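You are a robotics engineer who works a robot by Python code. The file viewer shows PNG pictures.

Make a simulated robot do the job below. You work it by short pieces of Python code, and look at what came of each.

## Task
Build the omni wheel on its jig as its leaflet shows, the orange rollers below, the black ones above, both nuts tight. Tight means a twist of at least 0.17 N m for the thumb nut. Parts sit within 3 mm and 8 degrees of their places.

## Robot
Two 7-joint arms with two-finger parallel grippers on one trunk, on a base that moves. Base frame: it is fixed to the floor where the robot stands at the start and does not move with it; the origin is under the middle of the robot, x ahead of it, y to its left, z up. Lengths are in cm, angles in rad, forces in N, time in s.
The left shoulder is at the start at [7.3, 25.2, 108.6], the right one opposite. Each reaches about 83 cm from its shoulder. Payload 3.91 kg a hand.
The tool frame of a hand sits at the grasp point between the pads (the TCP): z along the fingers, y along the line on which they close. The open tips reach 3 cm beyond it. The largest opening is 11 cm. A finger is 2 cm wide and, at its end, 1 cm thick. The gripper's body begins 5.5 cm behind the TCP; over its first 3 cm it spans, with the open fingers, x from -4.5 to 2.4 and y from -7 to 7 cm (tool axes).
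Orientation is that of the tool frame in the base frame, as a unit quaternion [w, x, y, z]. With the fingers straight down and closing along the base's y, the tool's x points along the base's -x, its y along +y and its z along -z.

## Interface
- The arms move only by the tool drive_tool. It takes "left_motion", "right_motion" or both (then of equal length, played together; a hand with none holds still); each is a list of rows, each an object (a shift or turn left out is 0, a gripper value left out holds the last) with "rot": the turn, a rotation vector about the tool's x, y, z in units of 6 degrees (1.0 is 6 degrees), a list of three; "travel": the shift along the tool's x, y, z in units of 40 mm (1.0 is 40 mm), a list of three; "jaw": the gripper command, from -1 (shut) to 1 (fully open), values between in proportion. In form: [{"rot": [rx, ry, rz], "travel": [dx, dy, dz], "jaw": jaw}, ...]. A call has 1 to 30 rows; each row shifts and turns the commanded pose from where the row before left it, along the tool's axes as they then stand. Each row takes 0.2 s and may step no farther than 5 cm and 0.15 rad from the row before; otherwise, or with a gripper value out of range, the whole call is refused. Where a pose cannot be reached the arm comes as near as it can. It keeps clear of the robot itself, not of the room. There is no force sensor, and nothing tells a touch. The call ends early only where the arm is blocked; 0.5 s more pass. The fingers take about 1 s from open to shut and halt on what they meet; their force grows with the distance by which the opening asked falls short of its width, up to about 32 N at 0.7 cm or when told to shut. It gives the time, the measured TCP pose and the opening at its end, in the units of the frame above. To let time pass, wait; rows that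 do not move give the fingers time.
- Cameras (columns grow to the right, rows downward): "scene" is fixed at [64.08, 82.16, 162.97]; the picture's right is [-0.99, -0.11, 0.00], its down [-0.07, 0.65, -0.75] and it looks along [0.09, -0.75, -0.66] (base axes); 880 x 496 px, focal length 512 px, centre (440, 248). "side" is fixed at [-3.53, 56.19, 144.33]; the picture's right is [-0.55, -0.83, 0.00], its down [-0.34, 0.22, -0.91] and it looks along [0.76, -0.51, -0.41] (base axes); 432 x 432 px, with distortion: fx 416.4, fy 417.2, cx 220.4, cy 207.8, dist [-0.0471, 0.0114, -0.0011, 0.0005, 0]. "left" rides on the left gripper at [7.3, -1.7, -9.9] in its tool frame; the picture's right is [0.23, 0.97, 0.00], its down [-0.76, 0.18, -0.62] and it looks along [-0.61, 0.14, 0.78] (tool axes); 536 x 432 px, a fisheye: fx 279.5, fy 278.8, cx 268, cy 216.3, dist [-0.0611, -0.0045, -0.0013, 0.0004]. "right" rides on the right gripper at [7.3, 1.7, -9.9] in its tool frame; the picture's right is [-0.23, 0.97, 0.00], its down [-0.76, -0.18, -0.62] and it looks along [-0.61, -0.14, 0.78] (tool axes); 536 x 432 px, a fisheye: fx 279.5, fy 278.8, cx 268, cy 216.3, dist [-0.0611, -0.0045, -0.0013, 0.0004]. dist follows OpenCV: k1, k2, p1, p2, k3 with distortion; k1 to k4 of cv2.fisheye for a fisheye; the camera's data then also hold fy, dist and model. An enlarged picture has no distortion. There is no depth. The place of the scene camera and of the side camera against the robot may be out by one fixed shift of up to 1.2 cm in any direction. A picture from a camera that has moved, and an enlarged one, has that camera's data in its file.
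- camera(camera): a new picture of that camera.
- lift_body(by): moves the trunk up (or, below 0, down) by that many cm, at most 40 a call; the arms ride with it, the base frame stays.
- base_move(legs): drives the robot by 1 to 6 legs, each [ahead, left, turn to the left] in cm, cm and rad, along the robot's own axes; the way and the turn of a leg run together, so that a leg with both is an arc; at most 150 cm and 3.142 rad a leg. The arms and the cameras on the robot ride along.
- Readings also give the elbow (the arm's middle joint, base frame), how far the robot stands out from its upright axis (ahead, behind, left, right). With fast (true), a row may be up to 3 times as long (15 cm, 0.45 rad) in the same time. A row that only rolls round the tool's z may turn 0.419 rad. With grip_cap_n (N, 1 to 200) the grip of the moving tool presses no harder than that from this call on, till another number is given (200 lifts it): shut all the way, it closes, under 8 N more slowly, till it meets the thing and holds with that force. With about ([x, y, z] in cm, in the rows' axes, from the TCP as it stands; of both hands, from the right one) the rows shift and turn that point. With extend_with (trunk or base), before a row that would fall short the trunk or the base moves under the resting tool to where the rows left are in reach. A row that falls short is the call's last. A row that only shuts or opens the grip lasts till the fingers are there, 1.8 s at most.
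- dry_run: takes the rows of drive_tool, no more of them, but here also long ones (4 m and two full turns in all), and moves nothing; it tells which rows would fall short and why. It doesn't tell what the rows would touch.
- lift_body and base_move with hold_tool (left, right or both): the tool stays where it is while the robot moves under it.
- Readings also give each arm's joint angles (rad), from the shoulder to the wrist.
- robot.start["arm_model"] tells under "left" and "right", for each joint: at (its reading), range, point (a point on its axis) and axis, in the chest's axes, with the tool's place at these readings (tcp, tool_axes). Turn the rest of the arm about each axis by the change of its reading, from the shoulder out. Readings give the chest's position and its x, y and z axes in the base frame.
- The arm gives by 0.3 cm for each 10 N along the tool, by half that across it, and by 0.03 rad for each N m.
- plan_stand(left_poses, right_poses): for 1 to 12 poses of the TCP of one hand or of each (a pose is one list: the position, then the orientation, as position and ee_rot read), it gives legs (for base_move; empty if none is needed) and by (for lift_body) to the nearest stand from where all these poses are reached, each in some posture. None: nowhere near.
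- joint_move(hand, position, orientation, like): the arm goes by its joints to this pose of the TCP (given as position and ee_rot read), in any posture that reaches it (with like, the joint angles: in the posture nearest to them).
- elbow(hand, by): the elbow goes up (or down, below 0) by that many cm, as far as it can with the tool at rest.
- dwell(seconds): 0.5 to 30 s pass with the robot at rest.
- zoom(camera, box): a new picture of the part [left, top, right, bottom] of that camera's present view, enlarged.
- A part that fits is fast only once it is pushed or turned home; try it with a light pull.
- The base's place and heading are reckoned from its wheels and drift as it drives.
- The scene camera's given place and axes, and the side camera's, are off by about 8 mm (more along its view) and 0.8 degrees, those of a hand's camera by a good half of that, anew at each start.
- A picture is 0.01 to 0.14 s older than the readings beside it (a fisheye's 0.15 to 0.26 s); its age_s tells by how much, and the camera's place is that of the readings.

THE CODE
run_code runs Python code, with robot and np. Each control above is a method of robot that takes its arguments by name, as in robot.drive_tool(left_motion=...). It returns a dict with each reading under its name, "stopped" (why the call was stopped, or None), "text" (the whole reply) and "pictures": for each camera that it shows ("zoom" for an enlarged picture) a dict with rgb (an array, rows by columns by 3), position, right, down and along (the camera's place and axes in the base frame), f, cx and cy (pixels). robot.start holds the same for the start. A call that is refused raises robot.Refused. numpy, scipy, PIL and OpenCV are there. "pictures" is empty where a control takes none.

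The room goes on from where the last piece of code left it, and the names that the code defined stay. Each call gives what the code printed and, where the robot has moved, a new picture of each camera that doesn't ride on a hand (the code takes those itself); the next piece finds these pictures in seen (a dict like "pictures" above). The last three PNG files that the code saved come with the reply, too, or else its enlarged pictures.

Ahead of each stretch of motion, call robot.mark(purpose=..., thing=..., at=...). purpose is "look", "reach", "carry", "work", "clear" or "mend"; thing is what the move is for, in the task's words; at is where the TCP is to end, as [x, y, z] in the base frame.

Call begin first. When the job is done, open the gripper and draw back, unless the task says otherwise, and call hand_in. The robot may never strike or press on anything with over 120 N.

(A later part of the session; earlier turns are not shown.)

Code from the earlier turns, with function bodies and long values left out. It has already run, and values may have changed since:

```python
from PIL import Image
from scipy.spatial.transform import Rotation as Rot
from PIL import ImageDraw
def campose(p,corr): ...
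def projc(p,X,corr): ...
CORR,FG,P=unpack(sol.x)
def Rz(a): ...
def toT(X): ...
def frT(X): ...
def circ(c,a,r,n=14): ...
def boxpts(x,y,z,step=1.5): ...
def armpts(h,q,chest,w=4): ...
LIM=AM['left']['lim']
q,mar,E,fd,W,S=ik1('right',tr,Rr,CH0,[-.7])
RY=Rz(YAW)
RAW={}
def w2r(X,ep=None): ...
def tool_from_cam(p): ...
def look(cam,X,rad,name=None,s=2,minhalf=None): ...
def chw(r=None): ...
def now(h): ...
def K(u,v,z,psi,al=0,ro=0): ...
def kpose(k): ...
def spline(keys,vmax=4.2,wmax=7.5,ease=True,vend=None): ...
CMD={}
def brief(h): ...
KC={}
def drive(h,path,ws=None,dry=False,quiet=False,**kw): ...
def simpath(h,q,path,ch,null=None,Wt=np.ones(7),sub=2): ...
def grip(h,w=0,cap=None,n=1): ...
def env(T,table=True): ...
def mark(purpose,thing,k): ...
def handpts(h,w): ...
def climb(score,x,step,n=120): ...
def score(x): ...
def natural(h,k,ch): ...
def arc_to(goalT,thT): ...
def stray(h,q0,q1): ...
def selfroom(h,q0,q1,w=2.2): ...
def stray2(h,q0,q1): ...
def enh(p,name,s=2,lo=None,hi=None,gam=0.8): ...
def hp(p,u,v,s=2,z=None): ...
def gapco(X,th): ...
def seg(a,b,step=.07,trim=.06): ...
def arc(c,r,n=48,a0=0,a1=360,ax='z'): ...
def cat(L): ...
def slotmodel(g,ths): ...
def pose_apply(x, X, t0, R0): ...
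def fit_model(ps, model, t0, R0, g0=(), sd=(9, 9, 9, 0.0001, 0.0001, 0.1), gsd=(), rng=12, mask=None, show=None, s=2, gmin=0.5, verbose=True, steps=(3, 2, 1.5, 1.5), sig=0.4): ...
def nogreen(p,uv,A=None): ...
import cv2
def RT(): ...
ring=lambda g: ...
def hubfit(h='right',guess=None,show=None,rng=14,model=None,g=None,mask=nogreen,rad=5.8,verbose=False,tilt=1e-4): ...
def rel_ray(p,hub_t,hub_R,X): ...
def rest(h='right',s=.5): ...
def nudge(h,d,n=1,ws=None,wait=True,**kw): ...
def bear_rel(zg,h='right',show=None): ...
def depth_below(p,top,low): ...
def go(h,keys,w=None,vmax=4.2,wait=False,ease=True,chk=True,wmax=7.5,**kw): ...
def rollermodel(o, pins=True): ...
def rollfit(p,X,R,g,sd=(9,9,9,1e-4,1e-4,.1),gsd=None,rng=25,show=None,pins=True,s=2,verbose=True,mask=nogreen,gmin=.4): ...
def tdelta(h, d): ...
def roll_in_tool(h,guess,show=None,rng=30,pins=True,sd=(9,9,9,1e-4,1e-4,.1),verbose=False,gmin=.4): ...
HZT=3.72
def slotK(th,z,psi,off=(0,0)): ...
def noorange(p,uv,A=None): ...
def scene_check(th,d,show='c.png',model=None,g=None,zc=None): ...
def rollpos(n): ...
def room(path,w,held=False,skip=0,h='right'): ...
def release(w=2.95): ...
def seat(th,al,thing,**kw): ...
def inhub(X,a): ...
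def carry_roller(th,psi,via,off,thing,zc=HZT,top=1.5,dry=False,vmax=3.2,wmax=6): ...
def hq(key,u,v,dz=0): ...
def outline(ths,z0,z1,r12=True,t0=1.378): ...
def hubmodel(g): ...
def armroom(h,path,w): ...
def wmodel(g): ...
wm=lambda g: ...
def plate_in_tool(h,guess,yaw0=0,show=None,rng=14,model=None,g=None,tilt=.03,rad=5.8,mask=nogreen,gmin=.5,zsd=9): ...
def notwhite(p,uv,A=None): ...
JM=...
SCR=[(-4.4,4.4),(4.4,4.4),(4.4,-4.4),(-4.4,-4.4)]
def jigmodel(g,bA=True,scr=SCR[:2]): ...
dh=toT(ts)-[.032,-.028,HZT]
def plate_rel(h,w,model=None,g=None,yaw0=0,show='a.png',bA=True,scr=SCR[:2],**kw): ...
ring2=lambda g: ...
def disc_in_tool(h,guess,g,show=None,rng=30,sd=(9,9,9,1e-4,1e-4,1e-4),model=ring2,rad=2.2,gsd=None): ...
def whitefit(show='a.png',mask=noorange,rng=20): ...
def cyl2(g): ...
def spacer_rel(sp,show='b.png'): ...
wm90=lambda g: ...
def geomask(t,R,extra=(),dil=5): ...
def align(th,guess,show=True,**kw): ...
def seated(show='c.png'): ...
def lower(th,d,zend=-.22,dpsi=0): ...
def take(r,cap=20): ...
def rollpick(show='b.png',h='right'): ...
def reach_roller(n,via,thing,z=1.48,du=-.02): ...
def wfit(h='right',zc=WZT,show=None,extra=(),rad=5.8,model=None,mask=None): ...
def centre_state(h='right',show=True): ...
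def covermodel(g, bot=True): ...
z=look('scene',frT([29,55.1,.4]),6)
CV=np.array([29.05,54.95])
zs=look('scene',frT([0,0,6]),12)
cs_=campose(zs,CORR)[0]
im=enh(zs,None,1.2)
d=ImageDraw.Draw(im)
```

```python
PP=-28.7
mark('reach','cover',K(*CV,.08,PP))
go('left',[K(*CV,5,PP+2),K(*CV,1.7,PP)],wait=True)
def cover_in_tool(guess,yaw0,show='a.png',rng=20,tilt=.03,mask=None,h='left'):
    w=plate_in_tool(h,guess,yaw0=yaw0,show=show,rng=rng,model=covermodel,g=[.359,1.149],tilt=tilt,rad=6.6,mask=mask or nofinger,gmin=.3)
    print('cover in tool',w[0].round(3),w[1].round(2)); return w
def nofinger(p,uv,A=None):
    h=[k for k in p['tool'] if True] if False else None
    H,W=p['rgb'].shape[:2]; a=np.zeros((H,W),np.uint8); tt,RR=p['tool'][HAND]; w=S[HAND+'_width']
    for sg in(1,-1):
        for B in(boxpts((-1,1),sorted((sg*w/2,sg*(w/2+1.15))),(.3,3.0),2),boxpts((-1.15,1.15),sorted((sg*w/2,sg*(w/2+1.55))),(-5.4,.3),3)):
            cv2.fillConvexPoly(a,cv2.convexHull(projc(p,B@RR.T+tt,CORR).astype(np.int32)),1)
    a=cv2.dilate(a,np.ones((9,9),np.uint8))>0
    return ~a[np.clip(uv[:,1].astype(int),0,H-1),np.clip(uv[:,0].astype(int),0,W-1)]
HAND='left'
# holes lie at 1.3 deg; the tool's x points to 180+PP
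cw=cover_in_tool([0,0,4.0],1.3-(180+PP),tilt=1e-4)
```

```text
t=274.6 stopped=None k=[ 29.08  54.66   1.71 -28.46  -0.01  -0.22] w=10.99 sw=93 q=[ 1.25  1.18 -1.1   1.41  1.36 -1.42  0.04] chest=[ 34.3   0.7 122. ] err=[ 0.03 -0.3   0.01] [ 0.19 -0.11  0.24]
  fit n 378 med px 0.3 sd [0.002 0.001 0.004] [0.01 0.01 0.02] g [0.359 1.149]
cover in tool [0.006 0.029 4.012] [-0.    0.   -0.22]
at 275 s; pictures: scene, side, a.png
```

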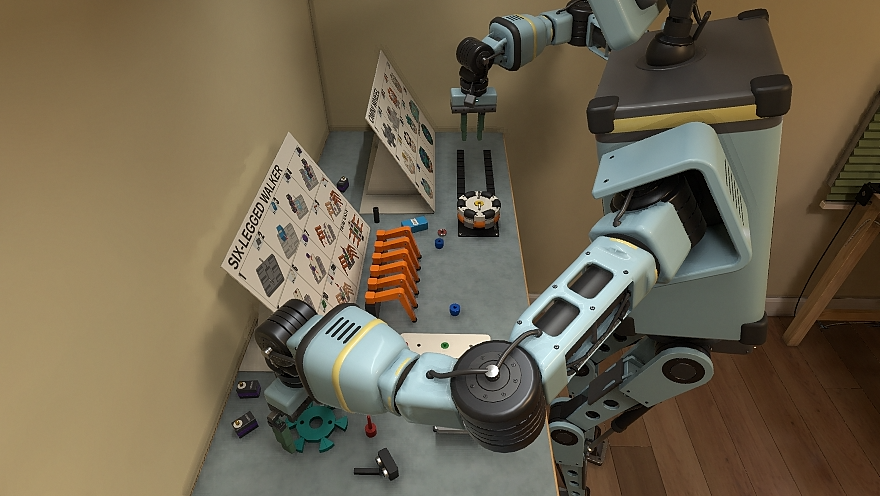

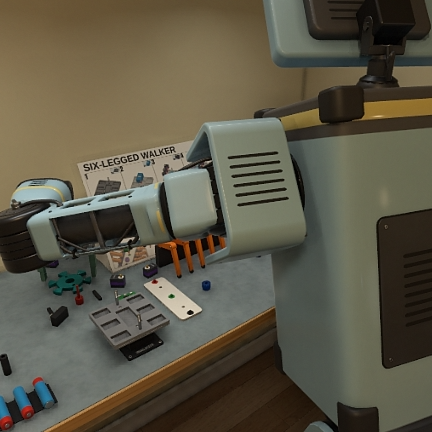

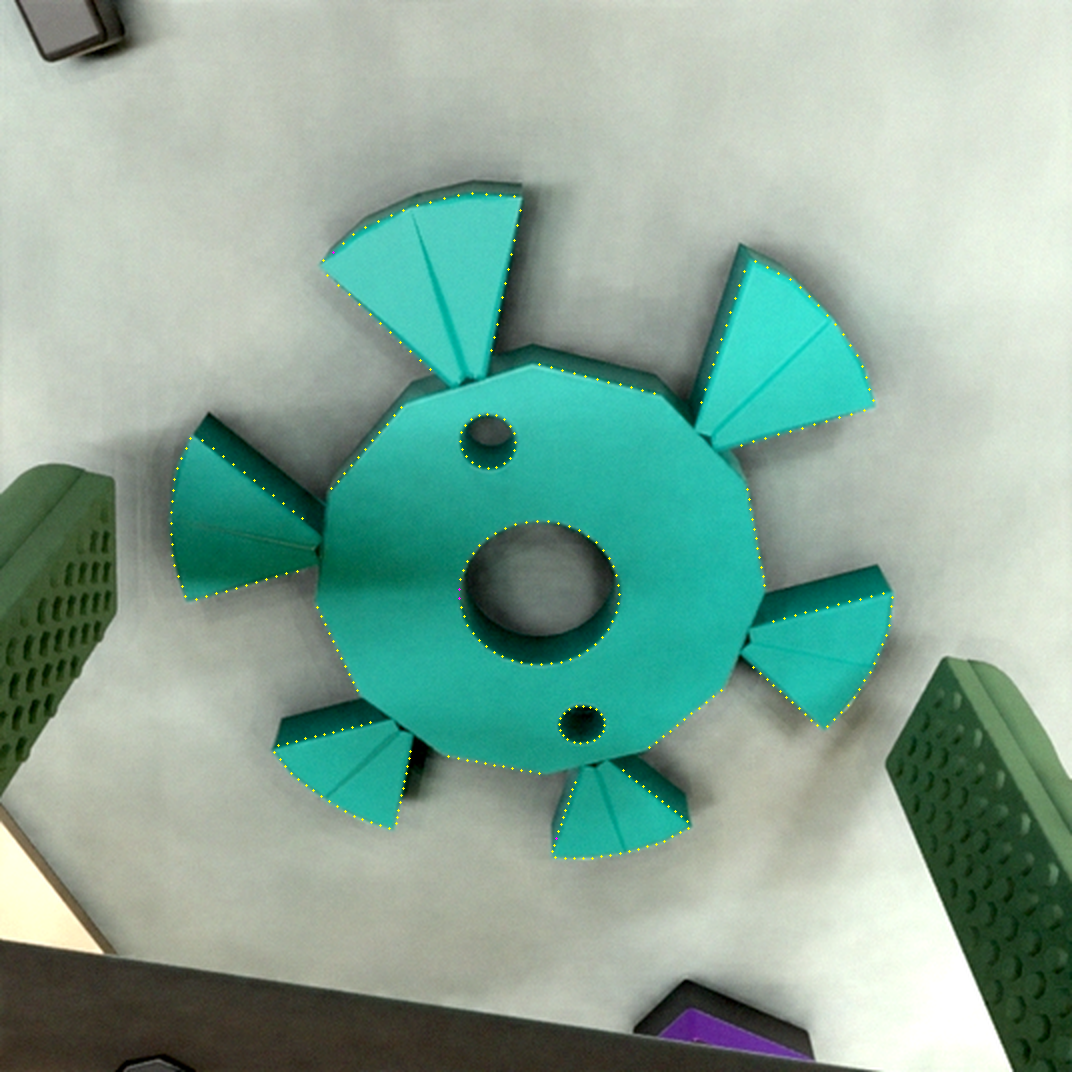

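```python
def fingeroverlay(h,name,rad=1.8):
    now(h); tt,RR=tool_from_cam(RAW[h][1]); w=S[h+'_width']; ims=[]
    for sg in(1,-1):
        p=look(h,tt+RR@[0,sg*w/2,2.5],rad); im=enh(p,None,1.2); d=ImageDraw.Draw(im)
        for pts in ([[.95,sg*w/2,1],[.95,sg*w/2,2.97],[-.95,sg*w/2,2.97],[-.95,sg*w/2,1]],):
            uv=projc(p,np.array(pts)@RR.T+tt,CORR)*1.2; d.line([tuple(a) for a in uv],fill=(255,0,0))
        ims.append(np.asarray(im))
    hh=min(a.shape[0] for a in ims); Image.fromarray(np.hstack([a[:hh] for a in ims])).save(name)
fingeroverlay('left','b.png')
```

```text
at 275 s; pictures: b.png
```

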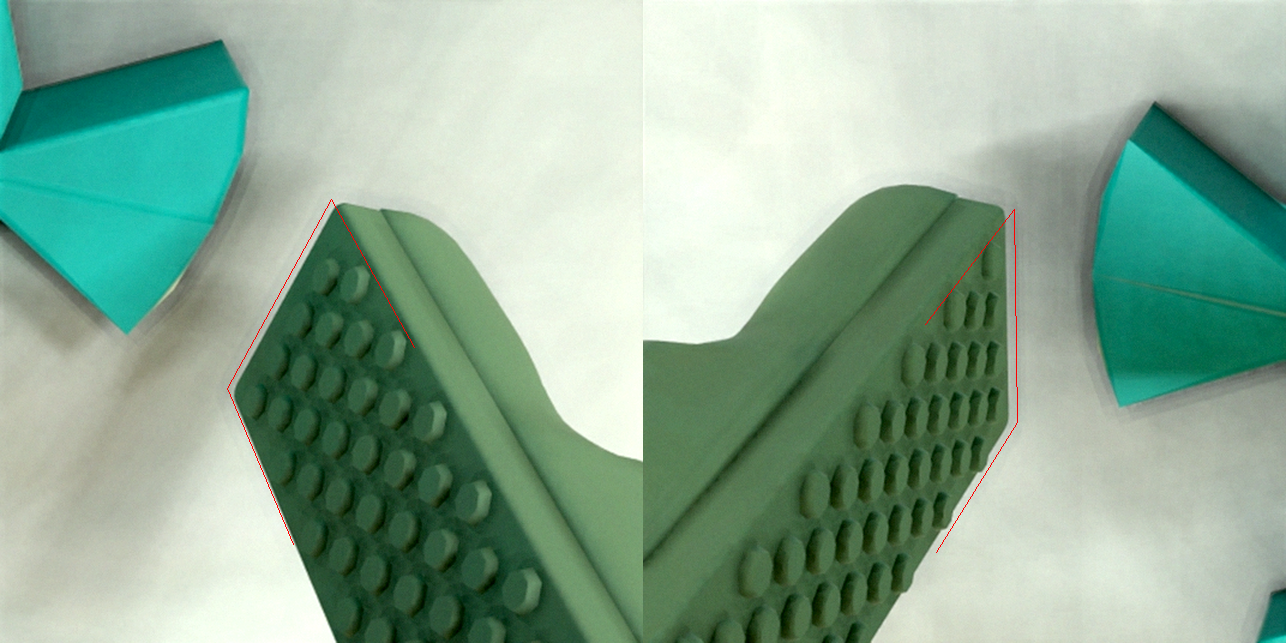

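```python
k0=KC['left'].copy(); d=tdelta('left',[0,.03,1.68])
drive('left',np.array([k0+np.r_[d*f,0,0,0] for f in(.45,.82,1)]),quiet=True); rest('left'); brief('left')
YC=1.3-(180+PP)
cw=cover_in_tool([0,0,2.33],YC,tilt=1e-4,rng=10,show=None)
if abs(cw[0][2]-2.33)<.12 and abs(cw[0][1])<.15:
    grip('left',0,cap=20); rest('left')
    cw=cover_in_tool(cw[0]*[1,0,1],YC,rng=6)
```

```text
t=275.9 stopped=None k=[ 28.96  54.82   0.02 -28.46  -0.05  -0.28] w=10.99 sw=92 q=[ 1.22  1.17 -1.11  1.39  1.36 -1.39  0.03] chest=[ 34.3   0.7 122. ] err=[-0.11 -0.16  0.  ] [ 0.22 -0.18  0.24]
  fit n 361 med px 0.31 sd [0.002 0.001 0.004] [0.01 0.01 0.02] g [0.359 1.149]
cover in tool [-0.103 -0.023  2.367] [-0.    0.   -0.22]
t=276.7 stopped=None k=[ 28.96  54.81   0.03 -28.46  -0.06  -0.21] w=10.32 sw=92 q=[ 1.22  1.17 -1.11  1.39  1.36 -1.39  0.03] chest=[ 34.3   0.7 122. ] err=[-0.11 -0.17  0.01] [ 0.16 -0.16  0.24]
  fit n 344 med px 0.27 sd [0.002 0.001 0.005] [0.05 0.05 0.03] g [0.359 1.149]
cover in tool [-0.086 -0.002  2.365] [-0.12  0.42 -0.31]
at 277 s; pictures: scene, side, a.png
```

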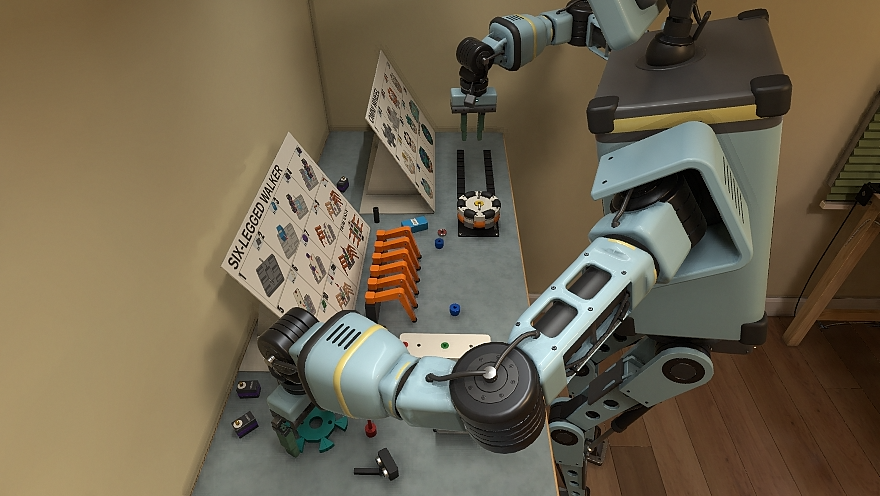

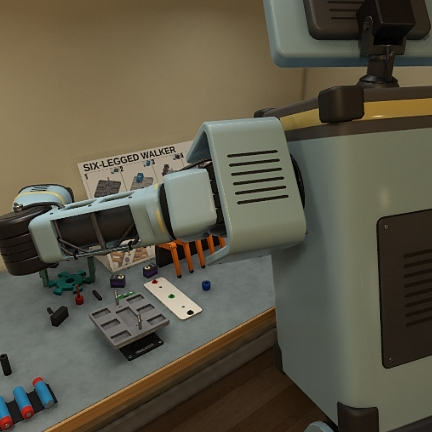

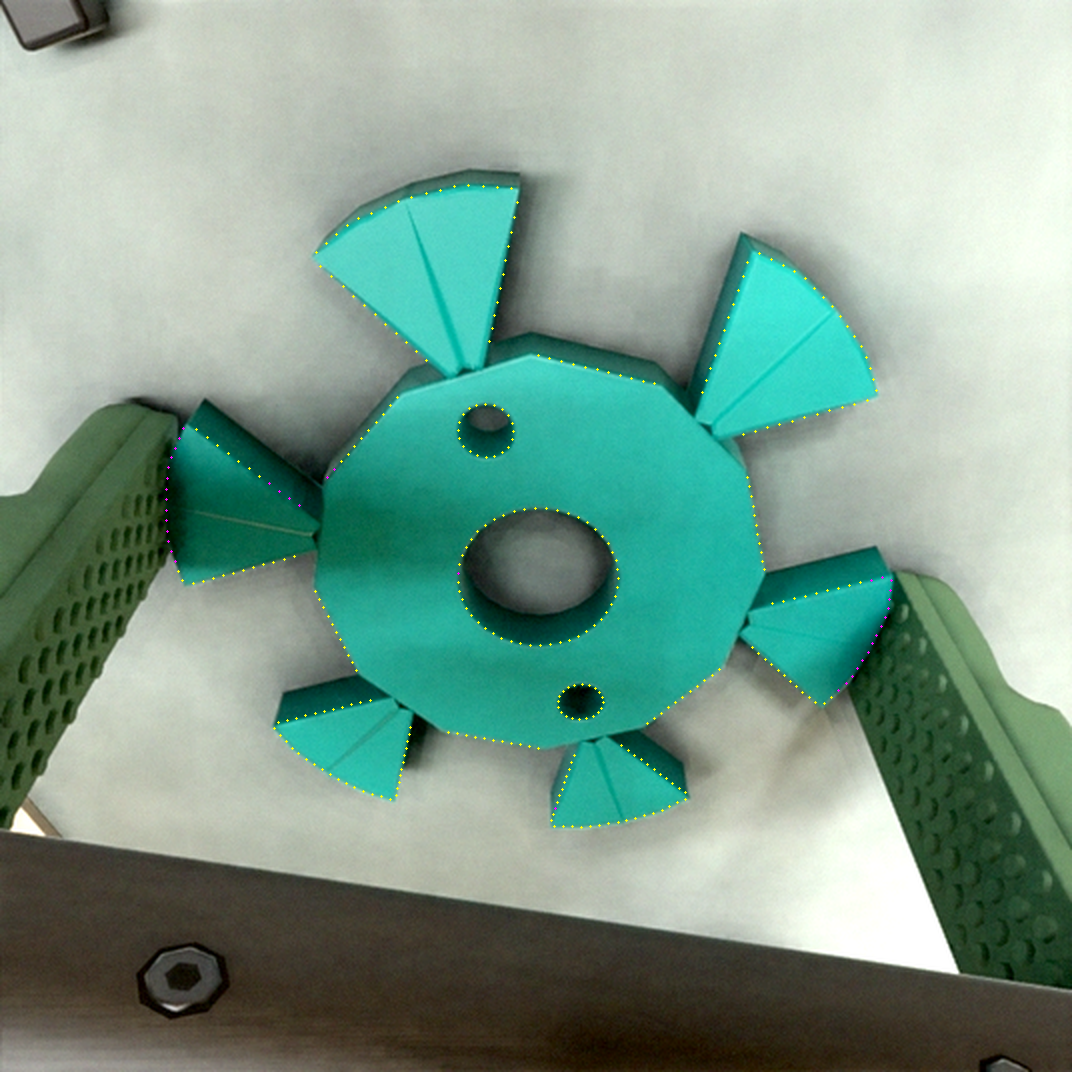

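```python
def heldroom(path,pts):
    m={}
    for a,b in zip(path[:-1],path[1:]):
        for f in(.5,1):
            t,R=kpose(a+(b-a)*f); D=env(toT(pts@R.T+t),False)
            for n,v in D.items(): m[n]=min(m.get(n,99),round(float(v.min()),1))
    return {k:v for k,v in m.items() if v<8}
PL=-120.2
k0=KC['left'].copy(); kh=K(.05,0,8.7,PL); kh[:2]+=(kpose(kh)[1]@[.086,0,0]@RY)[:2]
keys=[k0+[-.1,0,3.6,0,0,0],K(24.5,52.5,10,-38),K(9,38,14,-66),K(1.5,12,12,-108),K(.1,1.6,10.1,-119.5),kh]
path=spline([k0]+keys,vmax=3.6,wmax=6); print(len(path)); print(path.round(1)[:,:4])
cp=np.vstack([circ(np.array([0,0,3.2]),np.array([0,0,1.]),r_,24) for r_ in(1,3,5.2)]+[handpts('left',10.3)[1]])
print(heldroom(np.vstack([k0,path]),cp),armroom('left',path,10.3),room(np.vstack([k0,path]),10.3,h='left'))
_=drive('left',path,dry=True)
```

```text
23
[[  29.    55.     1.6  -28.7]
 [  28.6   54.8    5.1  -29.3]
 [  26.9   53.9    7.9  -33. ]
 [  24.5   52.5   10.   -37.9]
 [  21.9   50.7   11.2  -42.7]
 [  19.2   48.7   12.1  -46.9]
 [  16.5   46.6   12.8  -50.9]
 [  14.    44.3   13.4  -55. ]
 [  11.6   41.8   13.8  -59.4]
 [   9.6   39.    14.   -64.2]
 [   8.    35.9   14.   -69.7]
 [   6.7   32.7   13.9  -75.4]
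 [   5.6   29.4   13.7  -81.1]
 [   4.6   26.1   13.4  -86.7]
 [   3.7   22.8   13.1  -92.2]
 [   2.9   19.4   12.8  -97.5]
 [   2.2   16.    12.5 -102.5]
 [   1.6   12.7   12.1 -107.2]
 [   1.     9.3   11.7 -111.5]
 [   0.5    5.9   11.2 -115.6]
 [   0.1    2.5   10.4 -118.9]
 [   0.1    0.7    9.4 -120. ]
 [   0.1    0.1    8.7 -120.2]]
{'wleaf': 4.4, 'legs': 4.7, 'jig': 0.2, 'rol': 7.8, 'walk': 3.9} {'wleaf': 5.2} (3.78, 1.95, 4.09)
every row is in reach
at 277 s; pictures: scene, side
```

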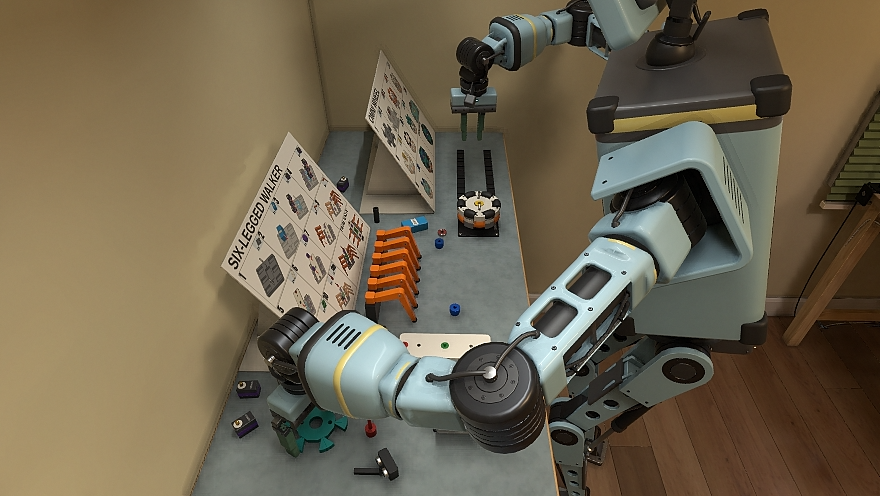

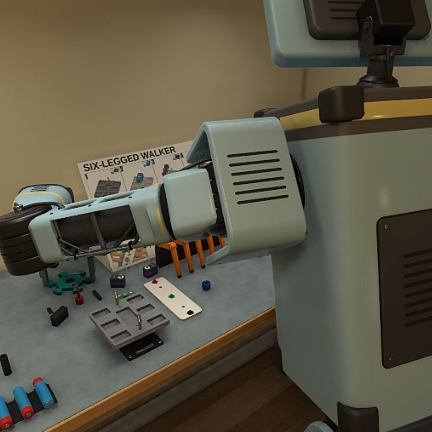

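```python
kh[2]=8.85; keys[-1]=kh
mark('carry','cover',kh-[0,0,2.7,0,0,0]); go('left',keys,wait=True,vmax=3.6,wmax=6)
cw=cover_in_tool(cw[0],YC,rng=6)
```

```text
t=282.7 stopped=None k=[   0.23   -0.3     8.89 -119.88   -0.19    0.09] w=10.32 sw=104 q=[ 1.62 -0.02 -1.48  1.58  1.32 -1.66 -0.17] chest=[ 34.3   0.7 122.1] err=[ 0.14 -0.37  0.04] [-0.12  0.17  0.32]
  fit n 345 med px 0.27 sd [0.001 0.002 0.005] [0.05 0.06 0.03] g [0.359 1.149]
cover in tool [-0.096 -0.003  2.369] [-0.14  0.1  -0.31]
at 283 s; pictures: scene, side, a.png
```

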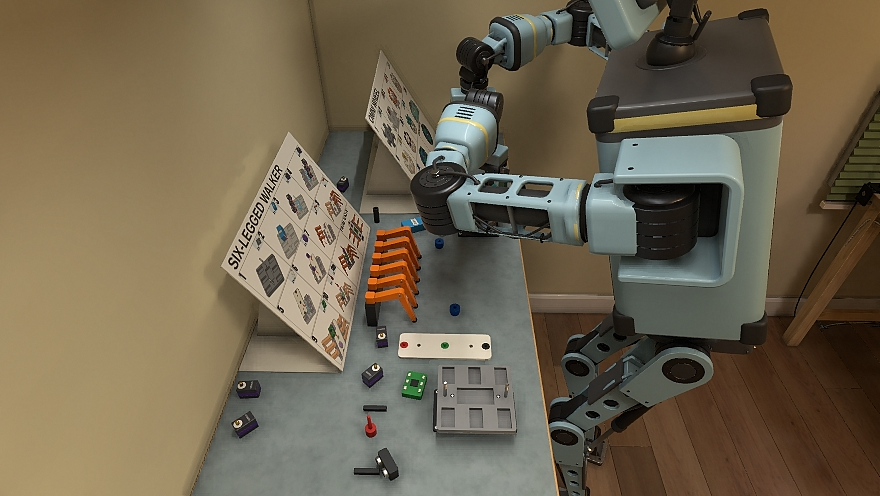

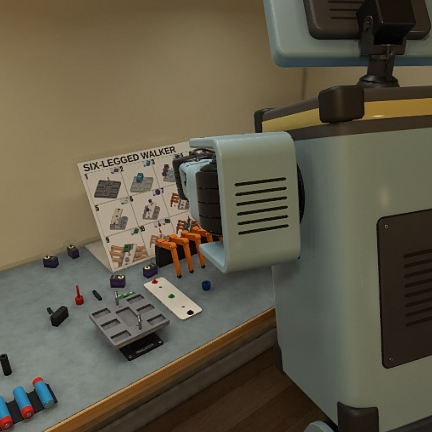

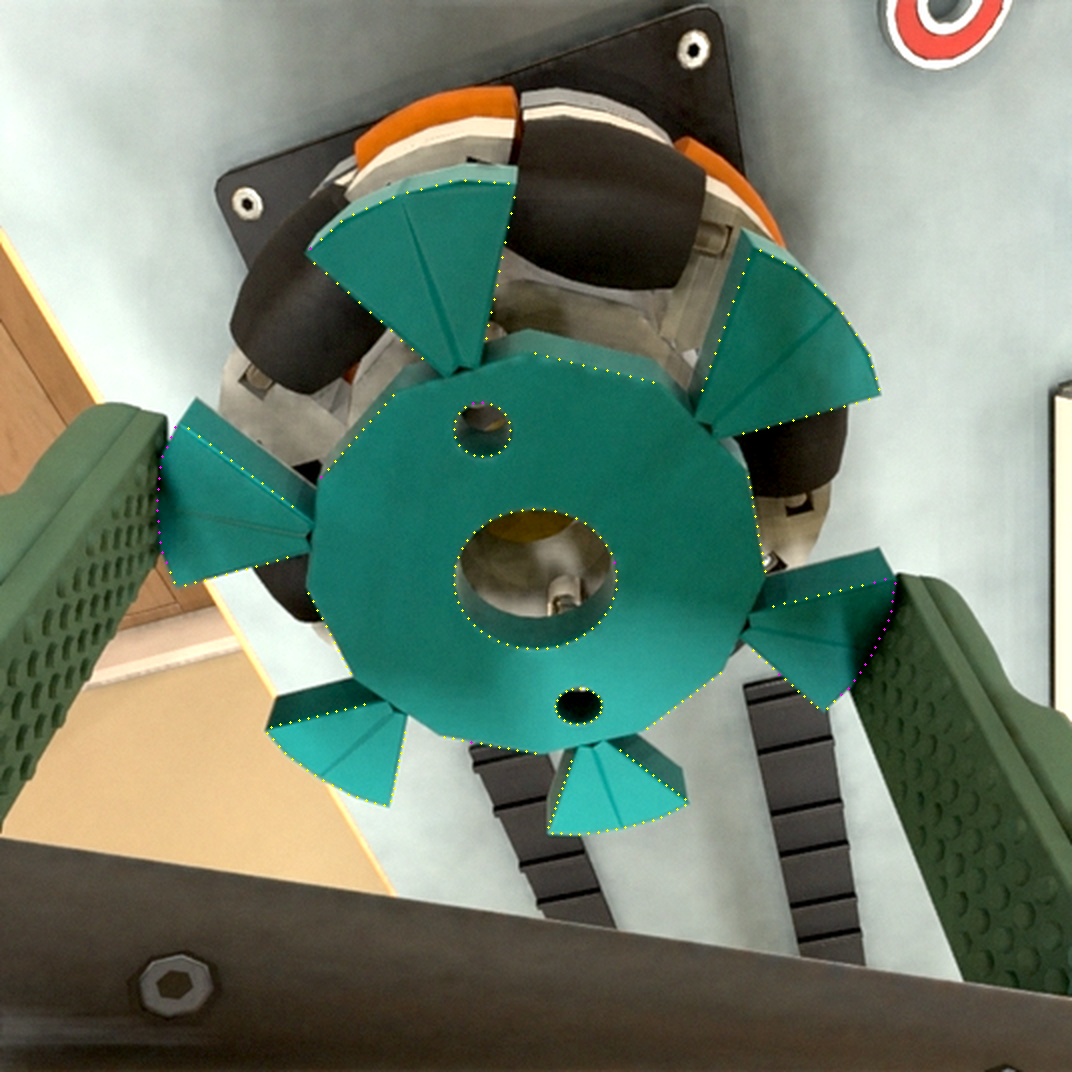

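```python
print(dh,SCR)
def covermask(cw,dil=4):
    t,R=cw[2],cw[3]; L=[]
    pl=[(3.0,.35),(4.93,1.29),(5.15,.65),(5.2,0),(5.15,-.65),(4.93,-1.29),(3.0,-.35)]
    for k in range(6): L.append(np.array([[x,y,z] for x,y in pl for z in(0,-.8)])@(R@Rz(np.radians(60*k))).T+t)
    L.append(np.array([[3.25*np.cos(a),3.25*np.sin(a),z] for a in np.radians(15+30*np.arange(12)) for z in(0,-.8)])@R.T+t)
    return L
def jigfit(h,bA=True,scr=None,show=None):
    scr=SCR[:2] if scr is None else scr
    X0=w2r(frT([.03,0,HZT]))+(now(h)[0]-CMD[h][0])*[1,1,0]
    ps_=[look(h,X0+RT()@[x,y,-3.357],1.3) for x,y in scr]+([look(h,X0+RT()@JM['bA'],1.3)] if bA else []); jm=lambda g:jigmodel(g,bA,scr)
    tj,Rj,_=fit_model(ps_[::-1],jm,X0,RT(),[.256,.96,.55],sd=(9,9,1e-4,1e-4,1e-4,1e-4),gsd=[1e-4]*3,rng=20,steps=(6,4),verbose=False)
    tj,Rj,_=fit_model(ps_[::-1],jm,tj,Rj,[.256,.96,.55],sd=(9,9,9,1e-4,1e-4,.1),gsd=[1e-4]*3,rng=0,steps=(4,3,2,1.5),show=show)
    return tj,Rj
def cover_rel(show=True):
    global cw
    cw=cover_in_tool(cw[0],YC,rng=4,show=None); tj,Rj=jigfit('left')
    X=(cw[2]-tj)@Rj; Rr=Rj.T@cw[3]; yaw=(np.degrees(np.arctan2(Rr[1,0],Rr[0,0]))+0)%180-90
    print('cover top rel jig',X.round(3),'yaw',round(yaw,2),'tilt',np.degrees(Rr[:2,2]).round(2))
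    Xp=tj+Rj@[.04,-.13,2.28]; p=look('left',Xp,6); ex=covermask(cw)
    gm=geomask(Xp,Rj,ex,5); m=lambda p,uv,A=None: gm(p,uv)&nofinger(p,uv)
    t,R,_=fit_model(p,wm90,Xp,Rj,[0],sd=(9,9,1e-4,1e-4,1e-4,.1),gsd=[1e-4],rng=0,mask=m,steps=(5,3,2,1.5),show='b.png' if show else None,gmin=.3)
    print('plate rel jig',((t-tj)@Rj).round(3),np.degrees(Rot.from_matrix(Rj.T@R).as_rotvec())[2].round(2),'| cover rel plate',((cw[2]-t)@Rj).round(3))
    return X,yaw,(cw[2]-t)@Rj,tj,Rj
cr=cover_rel()
q=look('left',cr[3]+cr[4]@[0,2.3,4.6],1.3); im=enh(q,None,2); d=ImageDraw.Draw(im)
for c_,r_,col in(([-.01,2.295,4.23],.19,(255,0,0)),([-.01,2.295,4.03],.3,(255,255,0)),([-.01,2.295,2.28],.3,(0,0,255))):
    for u,v in projc(q,circ(np.array(c_),np.array([0,0,1.]),r_,40)@cr[4].T+cr[3],CORR)*2: d.ellipse([u-1,v-1,u+1,v+1],fill=col)
im.save('c.png')
```

```text
[ 0.012  0.024 -0.   ] [(-4.4, 4.4), (4.4, 4.4), (4.4, -4.4), (-4.4, -4.4)]
  fit n 343 med px 0.27 sd [0.001 0.002 0.005] [0.05 0.06 0.03] g [0.359 1.149]
cover in tool [-0.096 -0.003  2.369] [-0.14  0.1  -0.31]
  fit n 116 med px 0.22 sd [0.002 0.002 0.005] [0.01 0.01 0.01] g [0.256 0.96  0.55 ]
cover top rel jig [ 0.175 -0.005  5.794] yaw -0.06 tilt [0.28 0.05]
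  fit n 99 med px 0.37 sd [0.003 0.001 0.   ] [0.01 0.01 0.06] g [0.]
plate rel jig [ 0.046 -0.096  2.28 ] 0.18 | cover rel plate [0.13  0.09  3.514]
at 283 s; pictures: b.png, c.png
```

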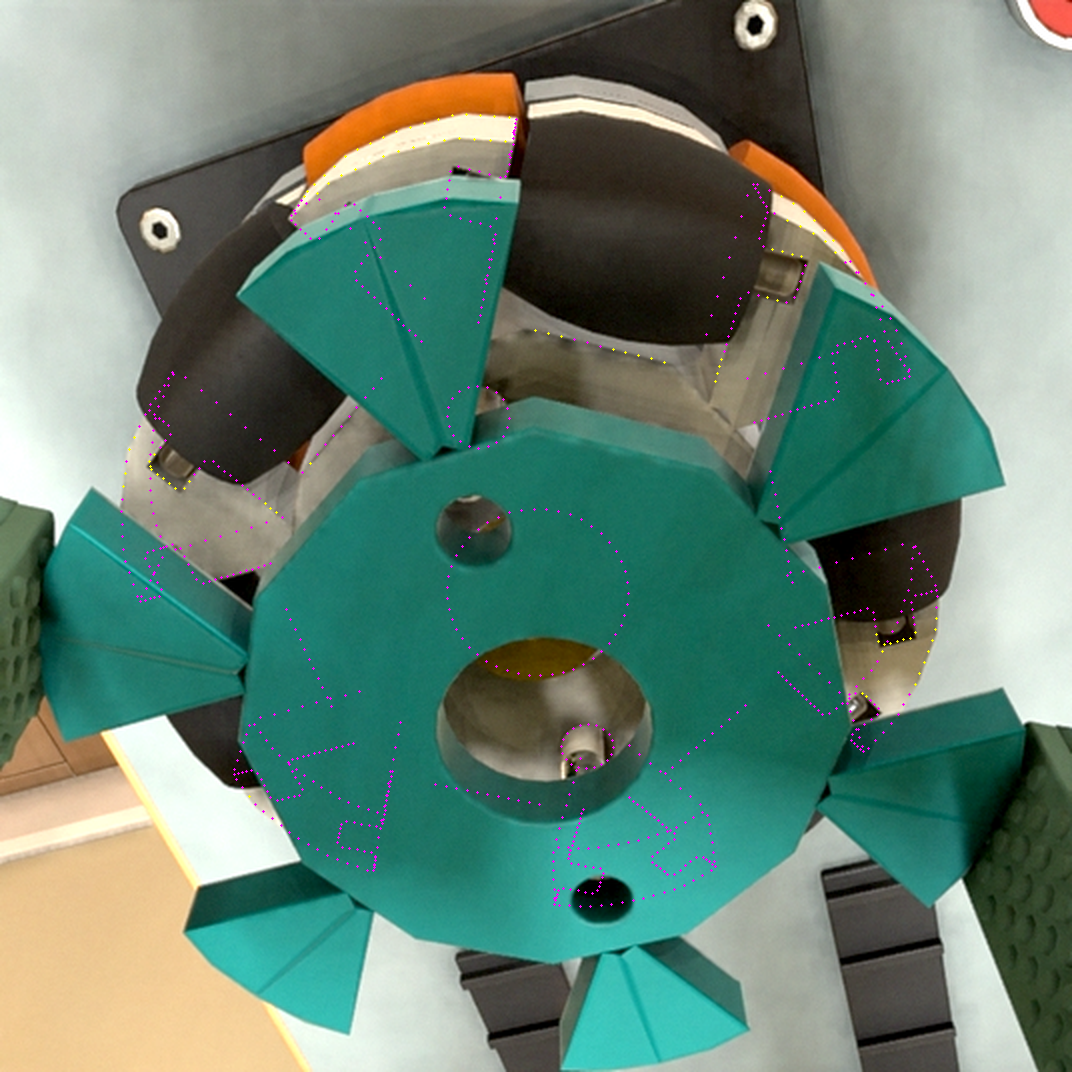

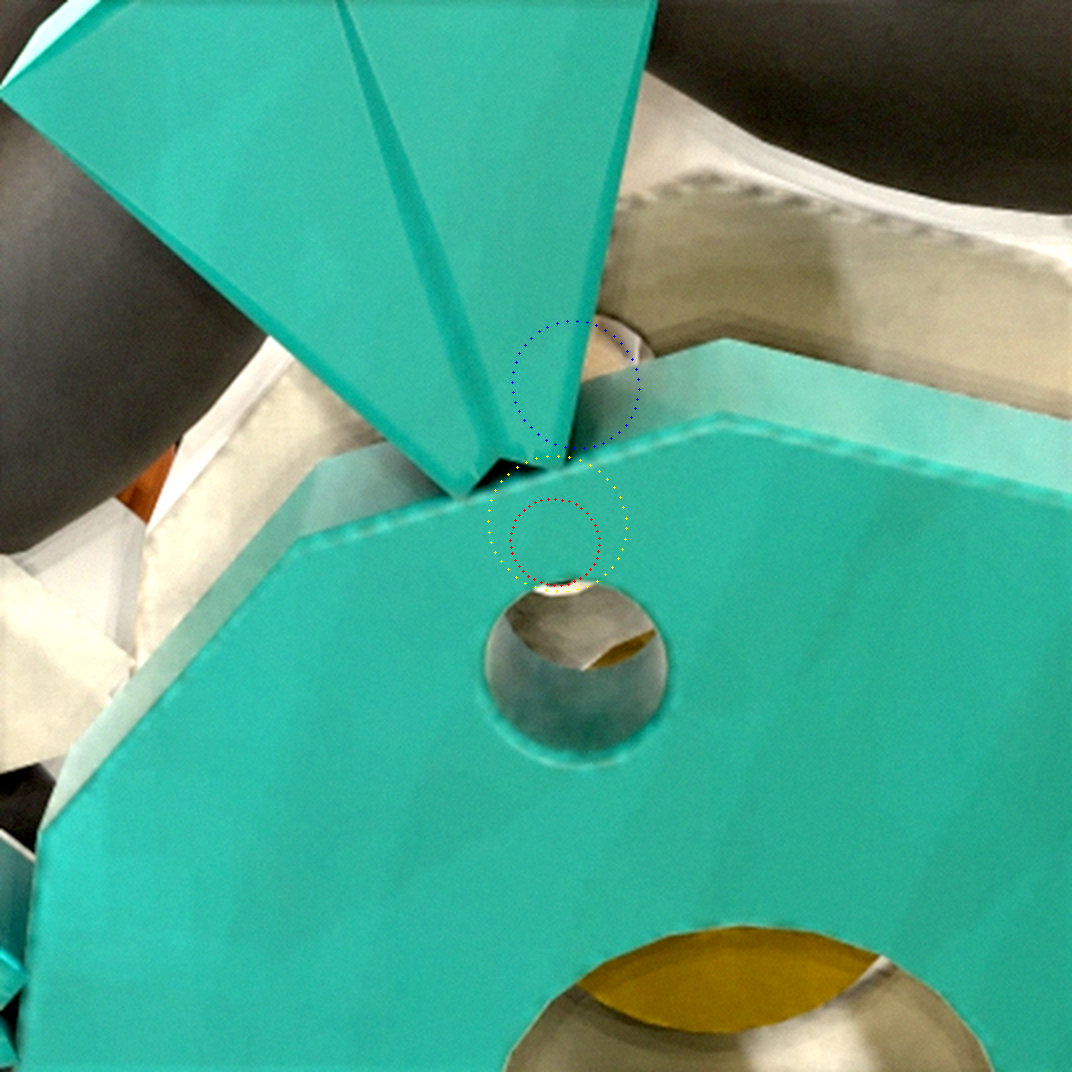

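```python
TGT=np.array([-.075,.035]); k0=KC['left'].copy(); c=TGT-cr[2][:2]
mark('work','cover',k0+[c[0],c[1],-2.7,0,0,0])
drive('left',np.array([k0+[c[0],c[1],-.35,0,0,0],k0+[c[0],c[1],-.6,0,0,0]]),quiet=True); rest('left'); brief('left'); cr=cover_rel(False)
```

```text
t=283.9 stopped=None k=[   0.03   -0.32    8.28 -119.86   -0.23   -0.03] w=10.32 sw=104 q=[ 1.61 -0.02 -1.48  1.58  1.31 -1.66 -0.17] chest=[ 34.3   0.7 122.1] err=[ 0.15 -0.32  0.03] [-0.21  0.09  0.34]
  fit n 346 med px 0.26 sd [0.001 0.002 0.005] [0.05 0.06 0.03] g [0.359 1.149]
cover in tool [-0.096 -0.     2.368] [-0.15  0.09 -0.32]
  fit n 122 med px 0.24 sd [0.002 0.002 0.005] [0.01 0.01 0.01] g [0.256 0.96  0.55 ]
cover top rel jig [-0.049  0.025  5.173] yaw -0.03 tilt [0.28 0.18]
  fit n 85 med px 0.26 sd [0.003 0.001 0.   ] [0.01 0.01 0.06] g [0.]
plate rel jig [ 0.052 -0.086  2.28 ] 0.13 | cover rel plate [-0.101  0.111  2.893]
at 284 s; pictures: scene, side, 1090_zoom.png, 1091_zoom.png, 1092_zoom.png
```

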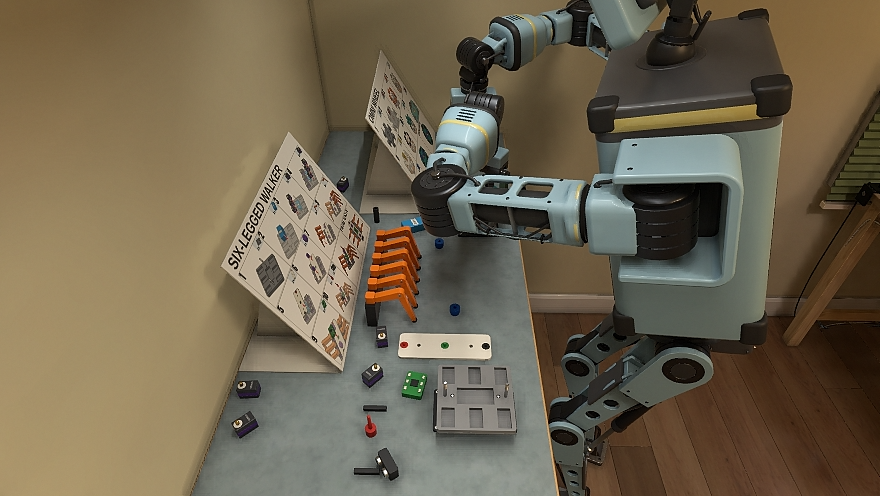

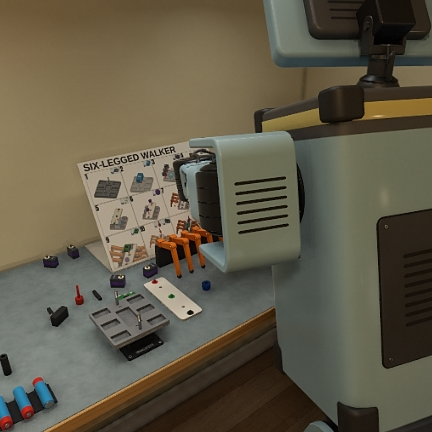

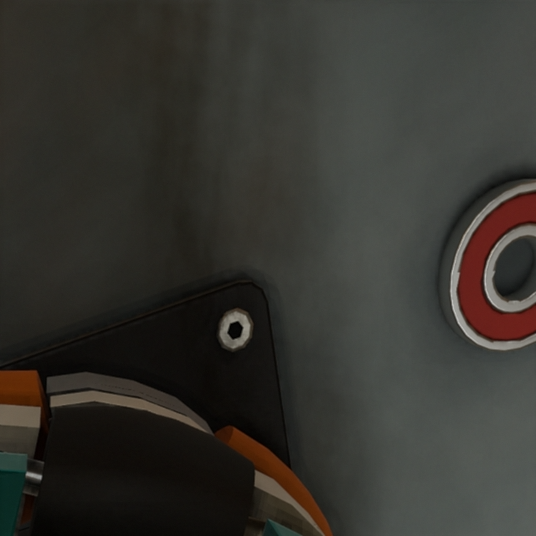

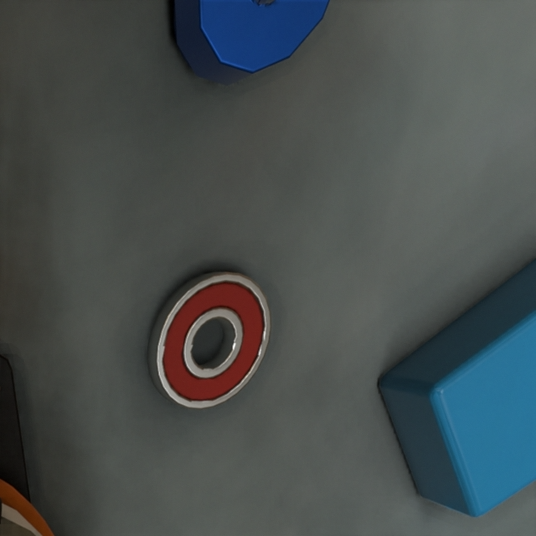

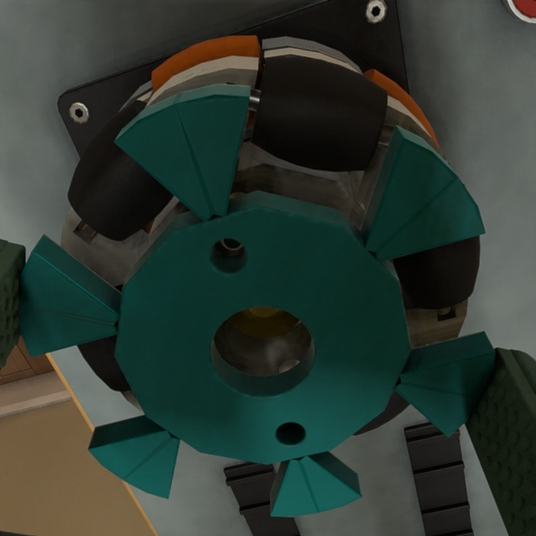

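```python
k0=KC['left'].copy(); c=np.array([.035,-.06])
drive('left',np.array([k0+[c[0],c[1],z,0,0,0] for z in(-.2,-.5,-.85,-1.2)]),quiet=True); rest('left'); brief('left'); cr=cover_rel(True)
```

```text
t=285.7 stopped=None k=[   0.1    -0.28    7.05 -119.87   -0.16    0.03] w=10.32 sw=104 q=[ 1.59 -0.02 -1.5   1.57  1.3  -1.64 -0.17] chest=[ 34.3   0.7 122.1] err=[ 0.18 -0.23 -0.  ] [-0.13  0.1   0.33]
  fit n 329 med px 0.25 sd [0.001 0.002 0.005] [0.05 0.05 0.03] g [0.359 1.149]
cover in tool [-0.093  0.     2.361] [-0.15  0.11 -0.27]
  fit n 119 med px 0.29 sd [0.002 0.001 0.005] [0.01 0.01 0.01] g [0.256 0.96  0.55 ]
cover top rel jig [0.013 0.012 3.979] yaw 0.01 tilt [ 0.3  -0.01]
  fit n 28 med px 0.1 sd [0.005 0.002 0.   ] [0.01 0.01 0.1 ] g [0.]
plate rel jig [ 0.058 -0.094  2.28 ] 0.12 | cover rel plate [-0.045  0.107  1.699]
at 286 s; pictures: scene, side, b.png
```

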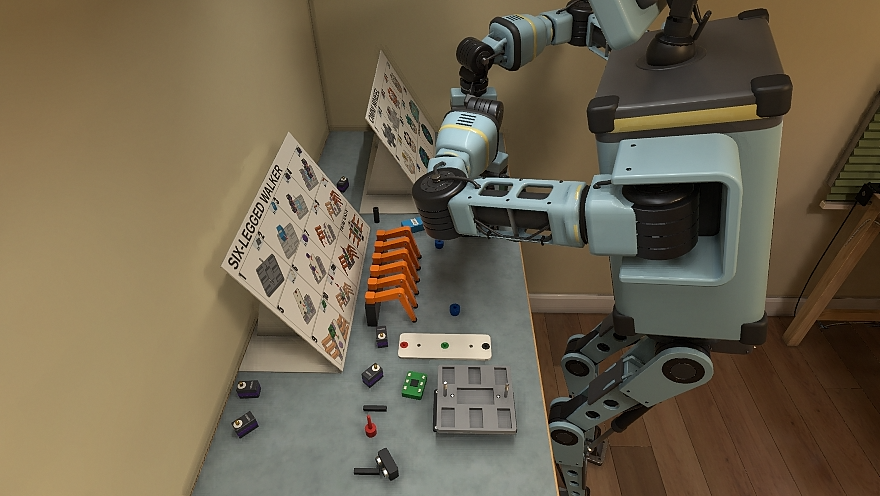

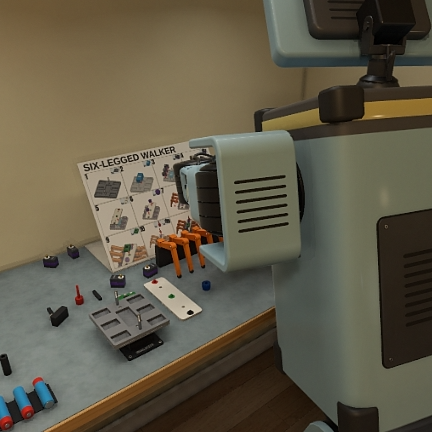

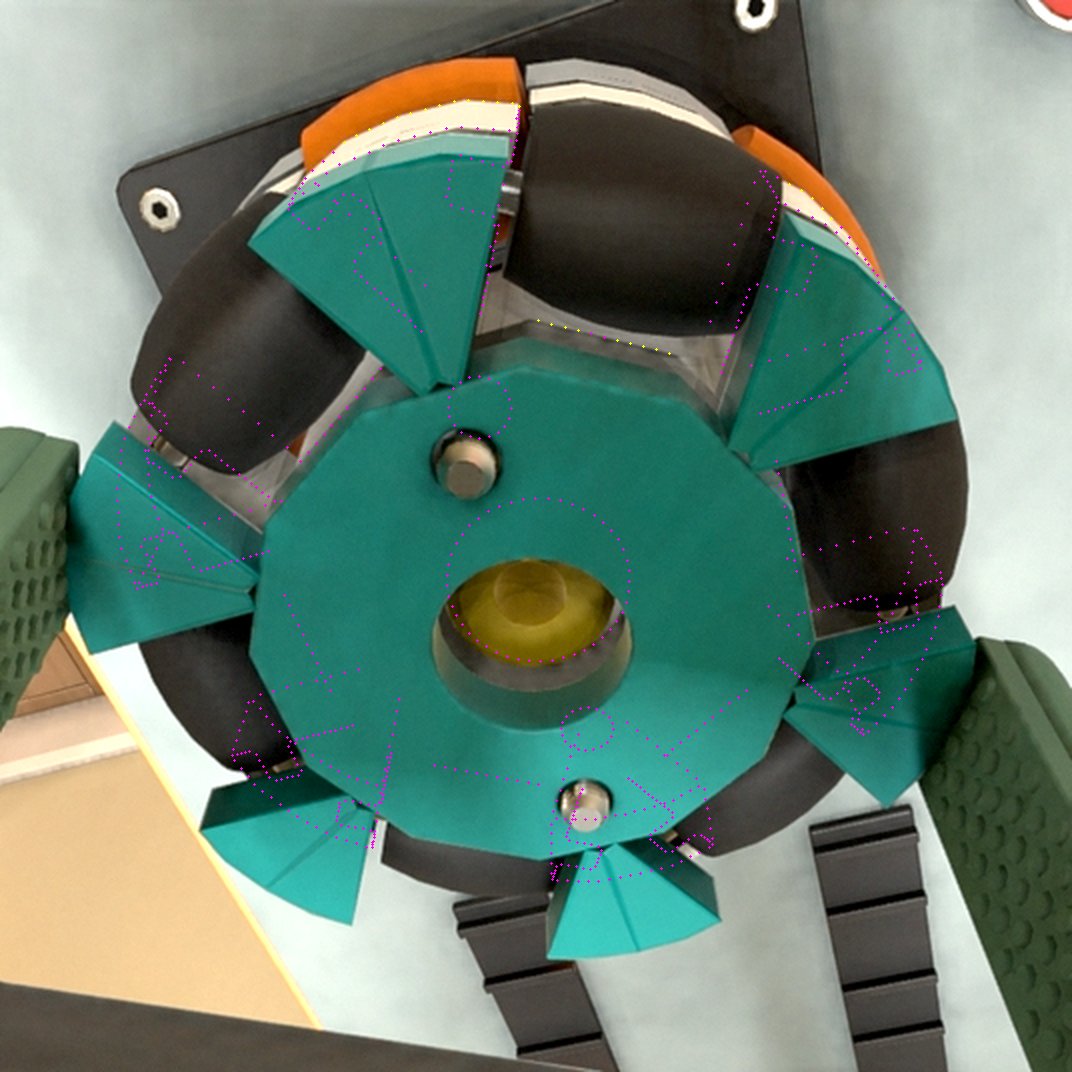

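```python
k0=KC['left'].copy(); c=np.array([.005,-.095])
drive('left',np.array([k0+[c[0],c[1],z,0,0,0] for z in(-.12,-.3)]),quiet=True); rest('left'); brief('left'); cr=cover_rel(True)
```

```text
t=286.7 stopped=None k=[   0.11   -0.47    6.83 -120.23   -0.12    0.02] w=10.32 sw=104 q=[ 1.59 -0.03 -1.5   1.56  1.29 -1.64 -0.18] chest=[ 34.4   0.9 122.2] err=[ 0.19 -0.33  0.08] [-0.09  0.08 -0.03]
  fit n 322 med px 0.24 sd [0.001 0.002 0.005] [0.05 0.06 0.03] g [0.359 1.149]
cover in tool [-0.092 -0.001  2.359] [-0.17  0.07 -0.28]
  fit n 110 med px 0.29 sd [0.002 0.002 0.005] [0.01 0.01 0.01] g [0.256 0.96  0.55 ]
cover top rel jig [ 0.038 -0.078  3.733] yaw -0.14 tilt [0.22 0.06]
  fit n 35 med px 0.17 sd [0.005 0.002 0.   ] [0.01 0.01 0.12] g [0.]
plate rel jig [ 0.042 -0.065  2.28 ] 0.1 | cover rel plate [-0.003 -0.013  1.453]
at 287 s; pictures: scene, side, b.png
```

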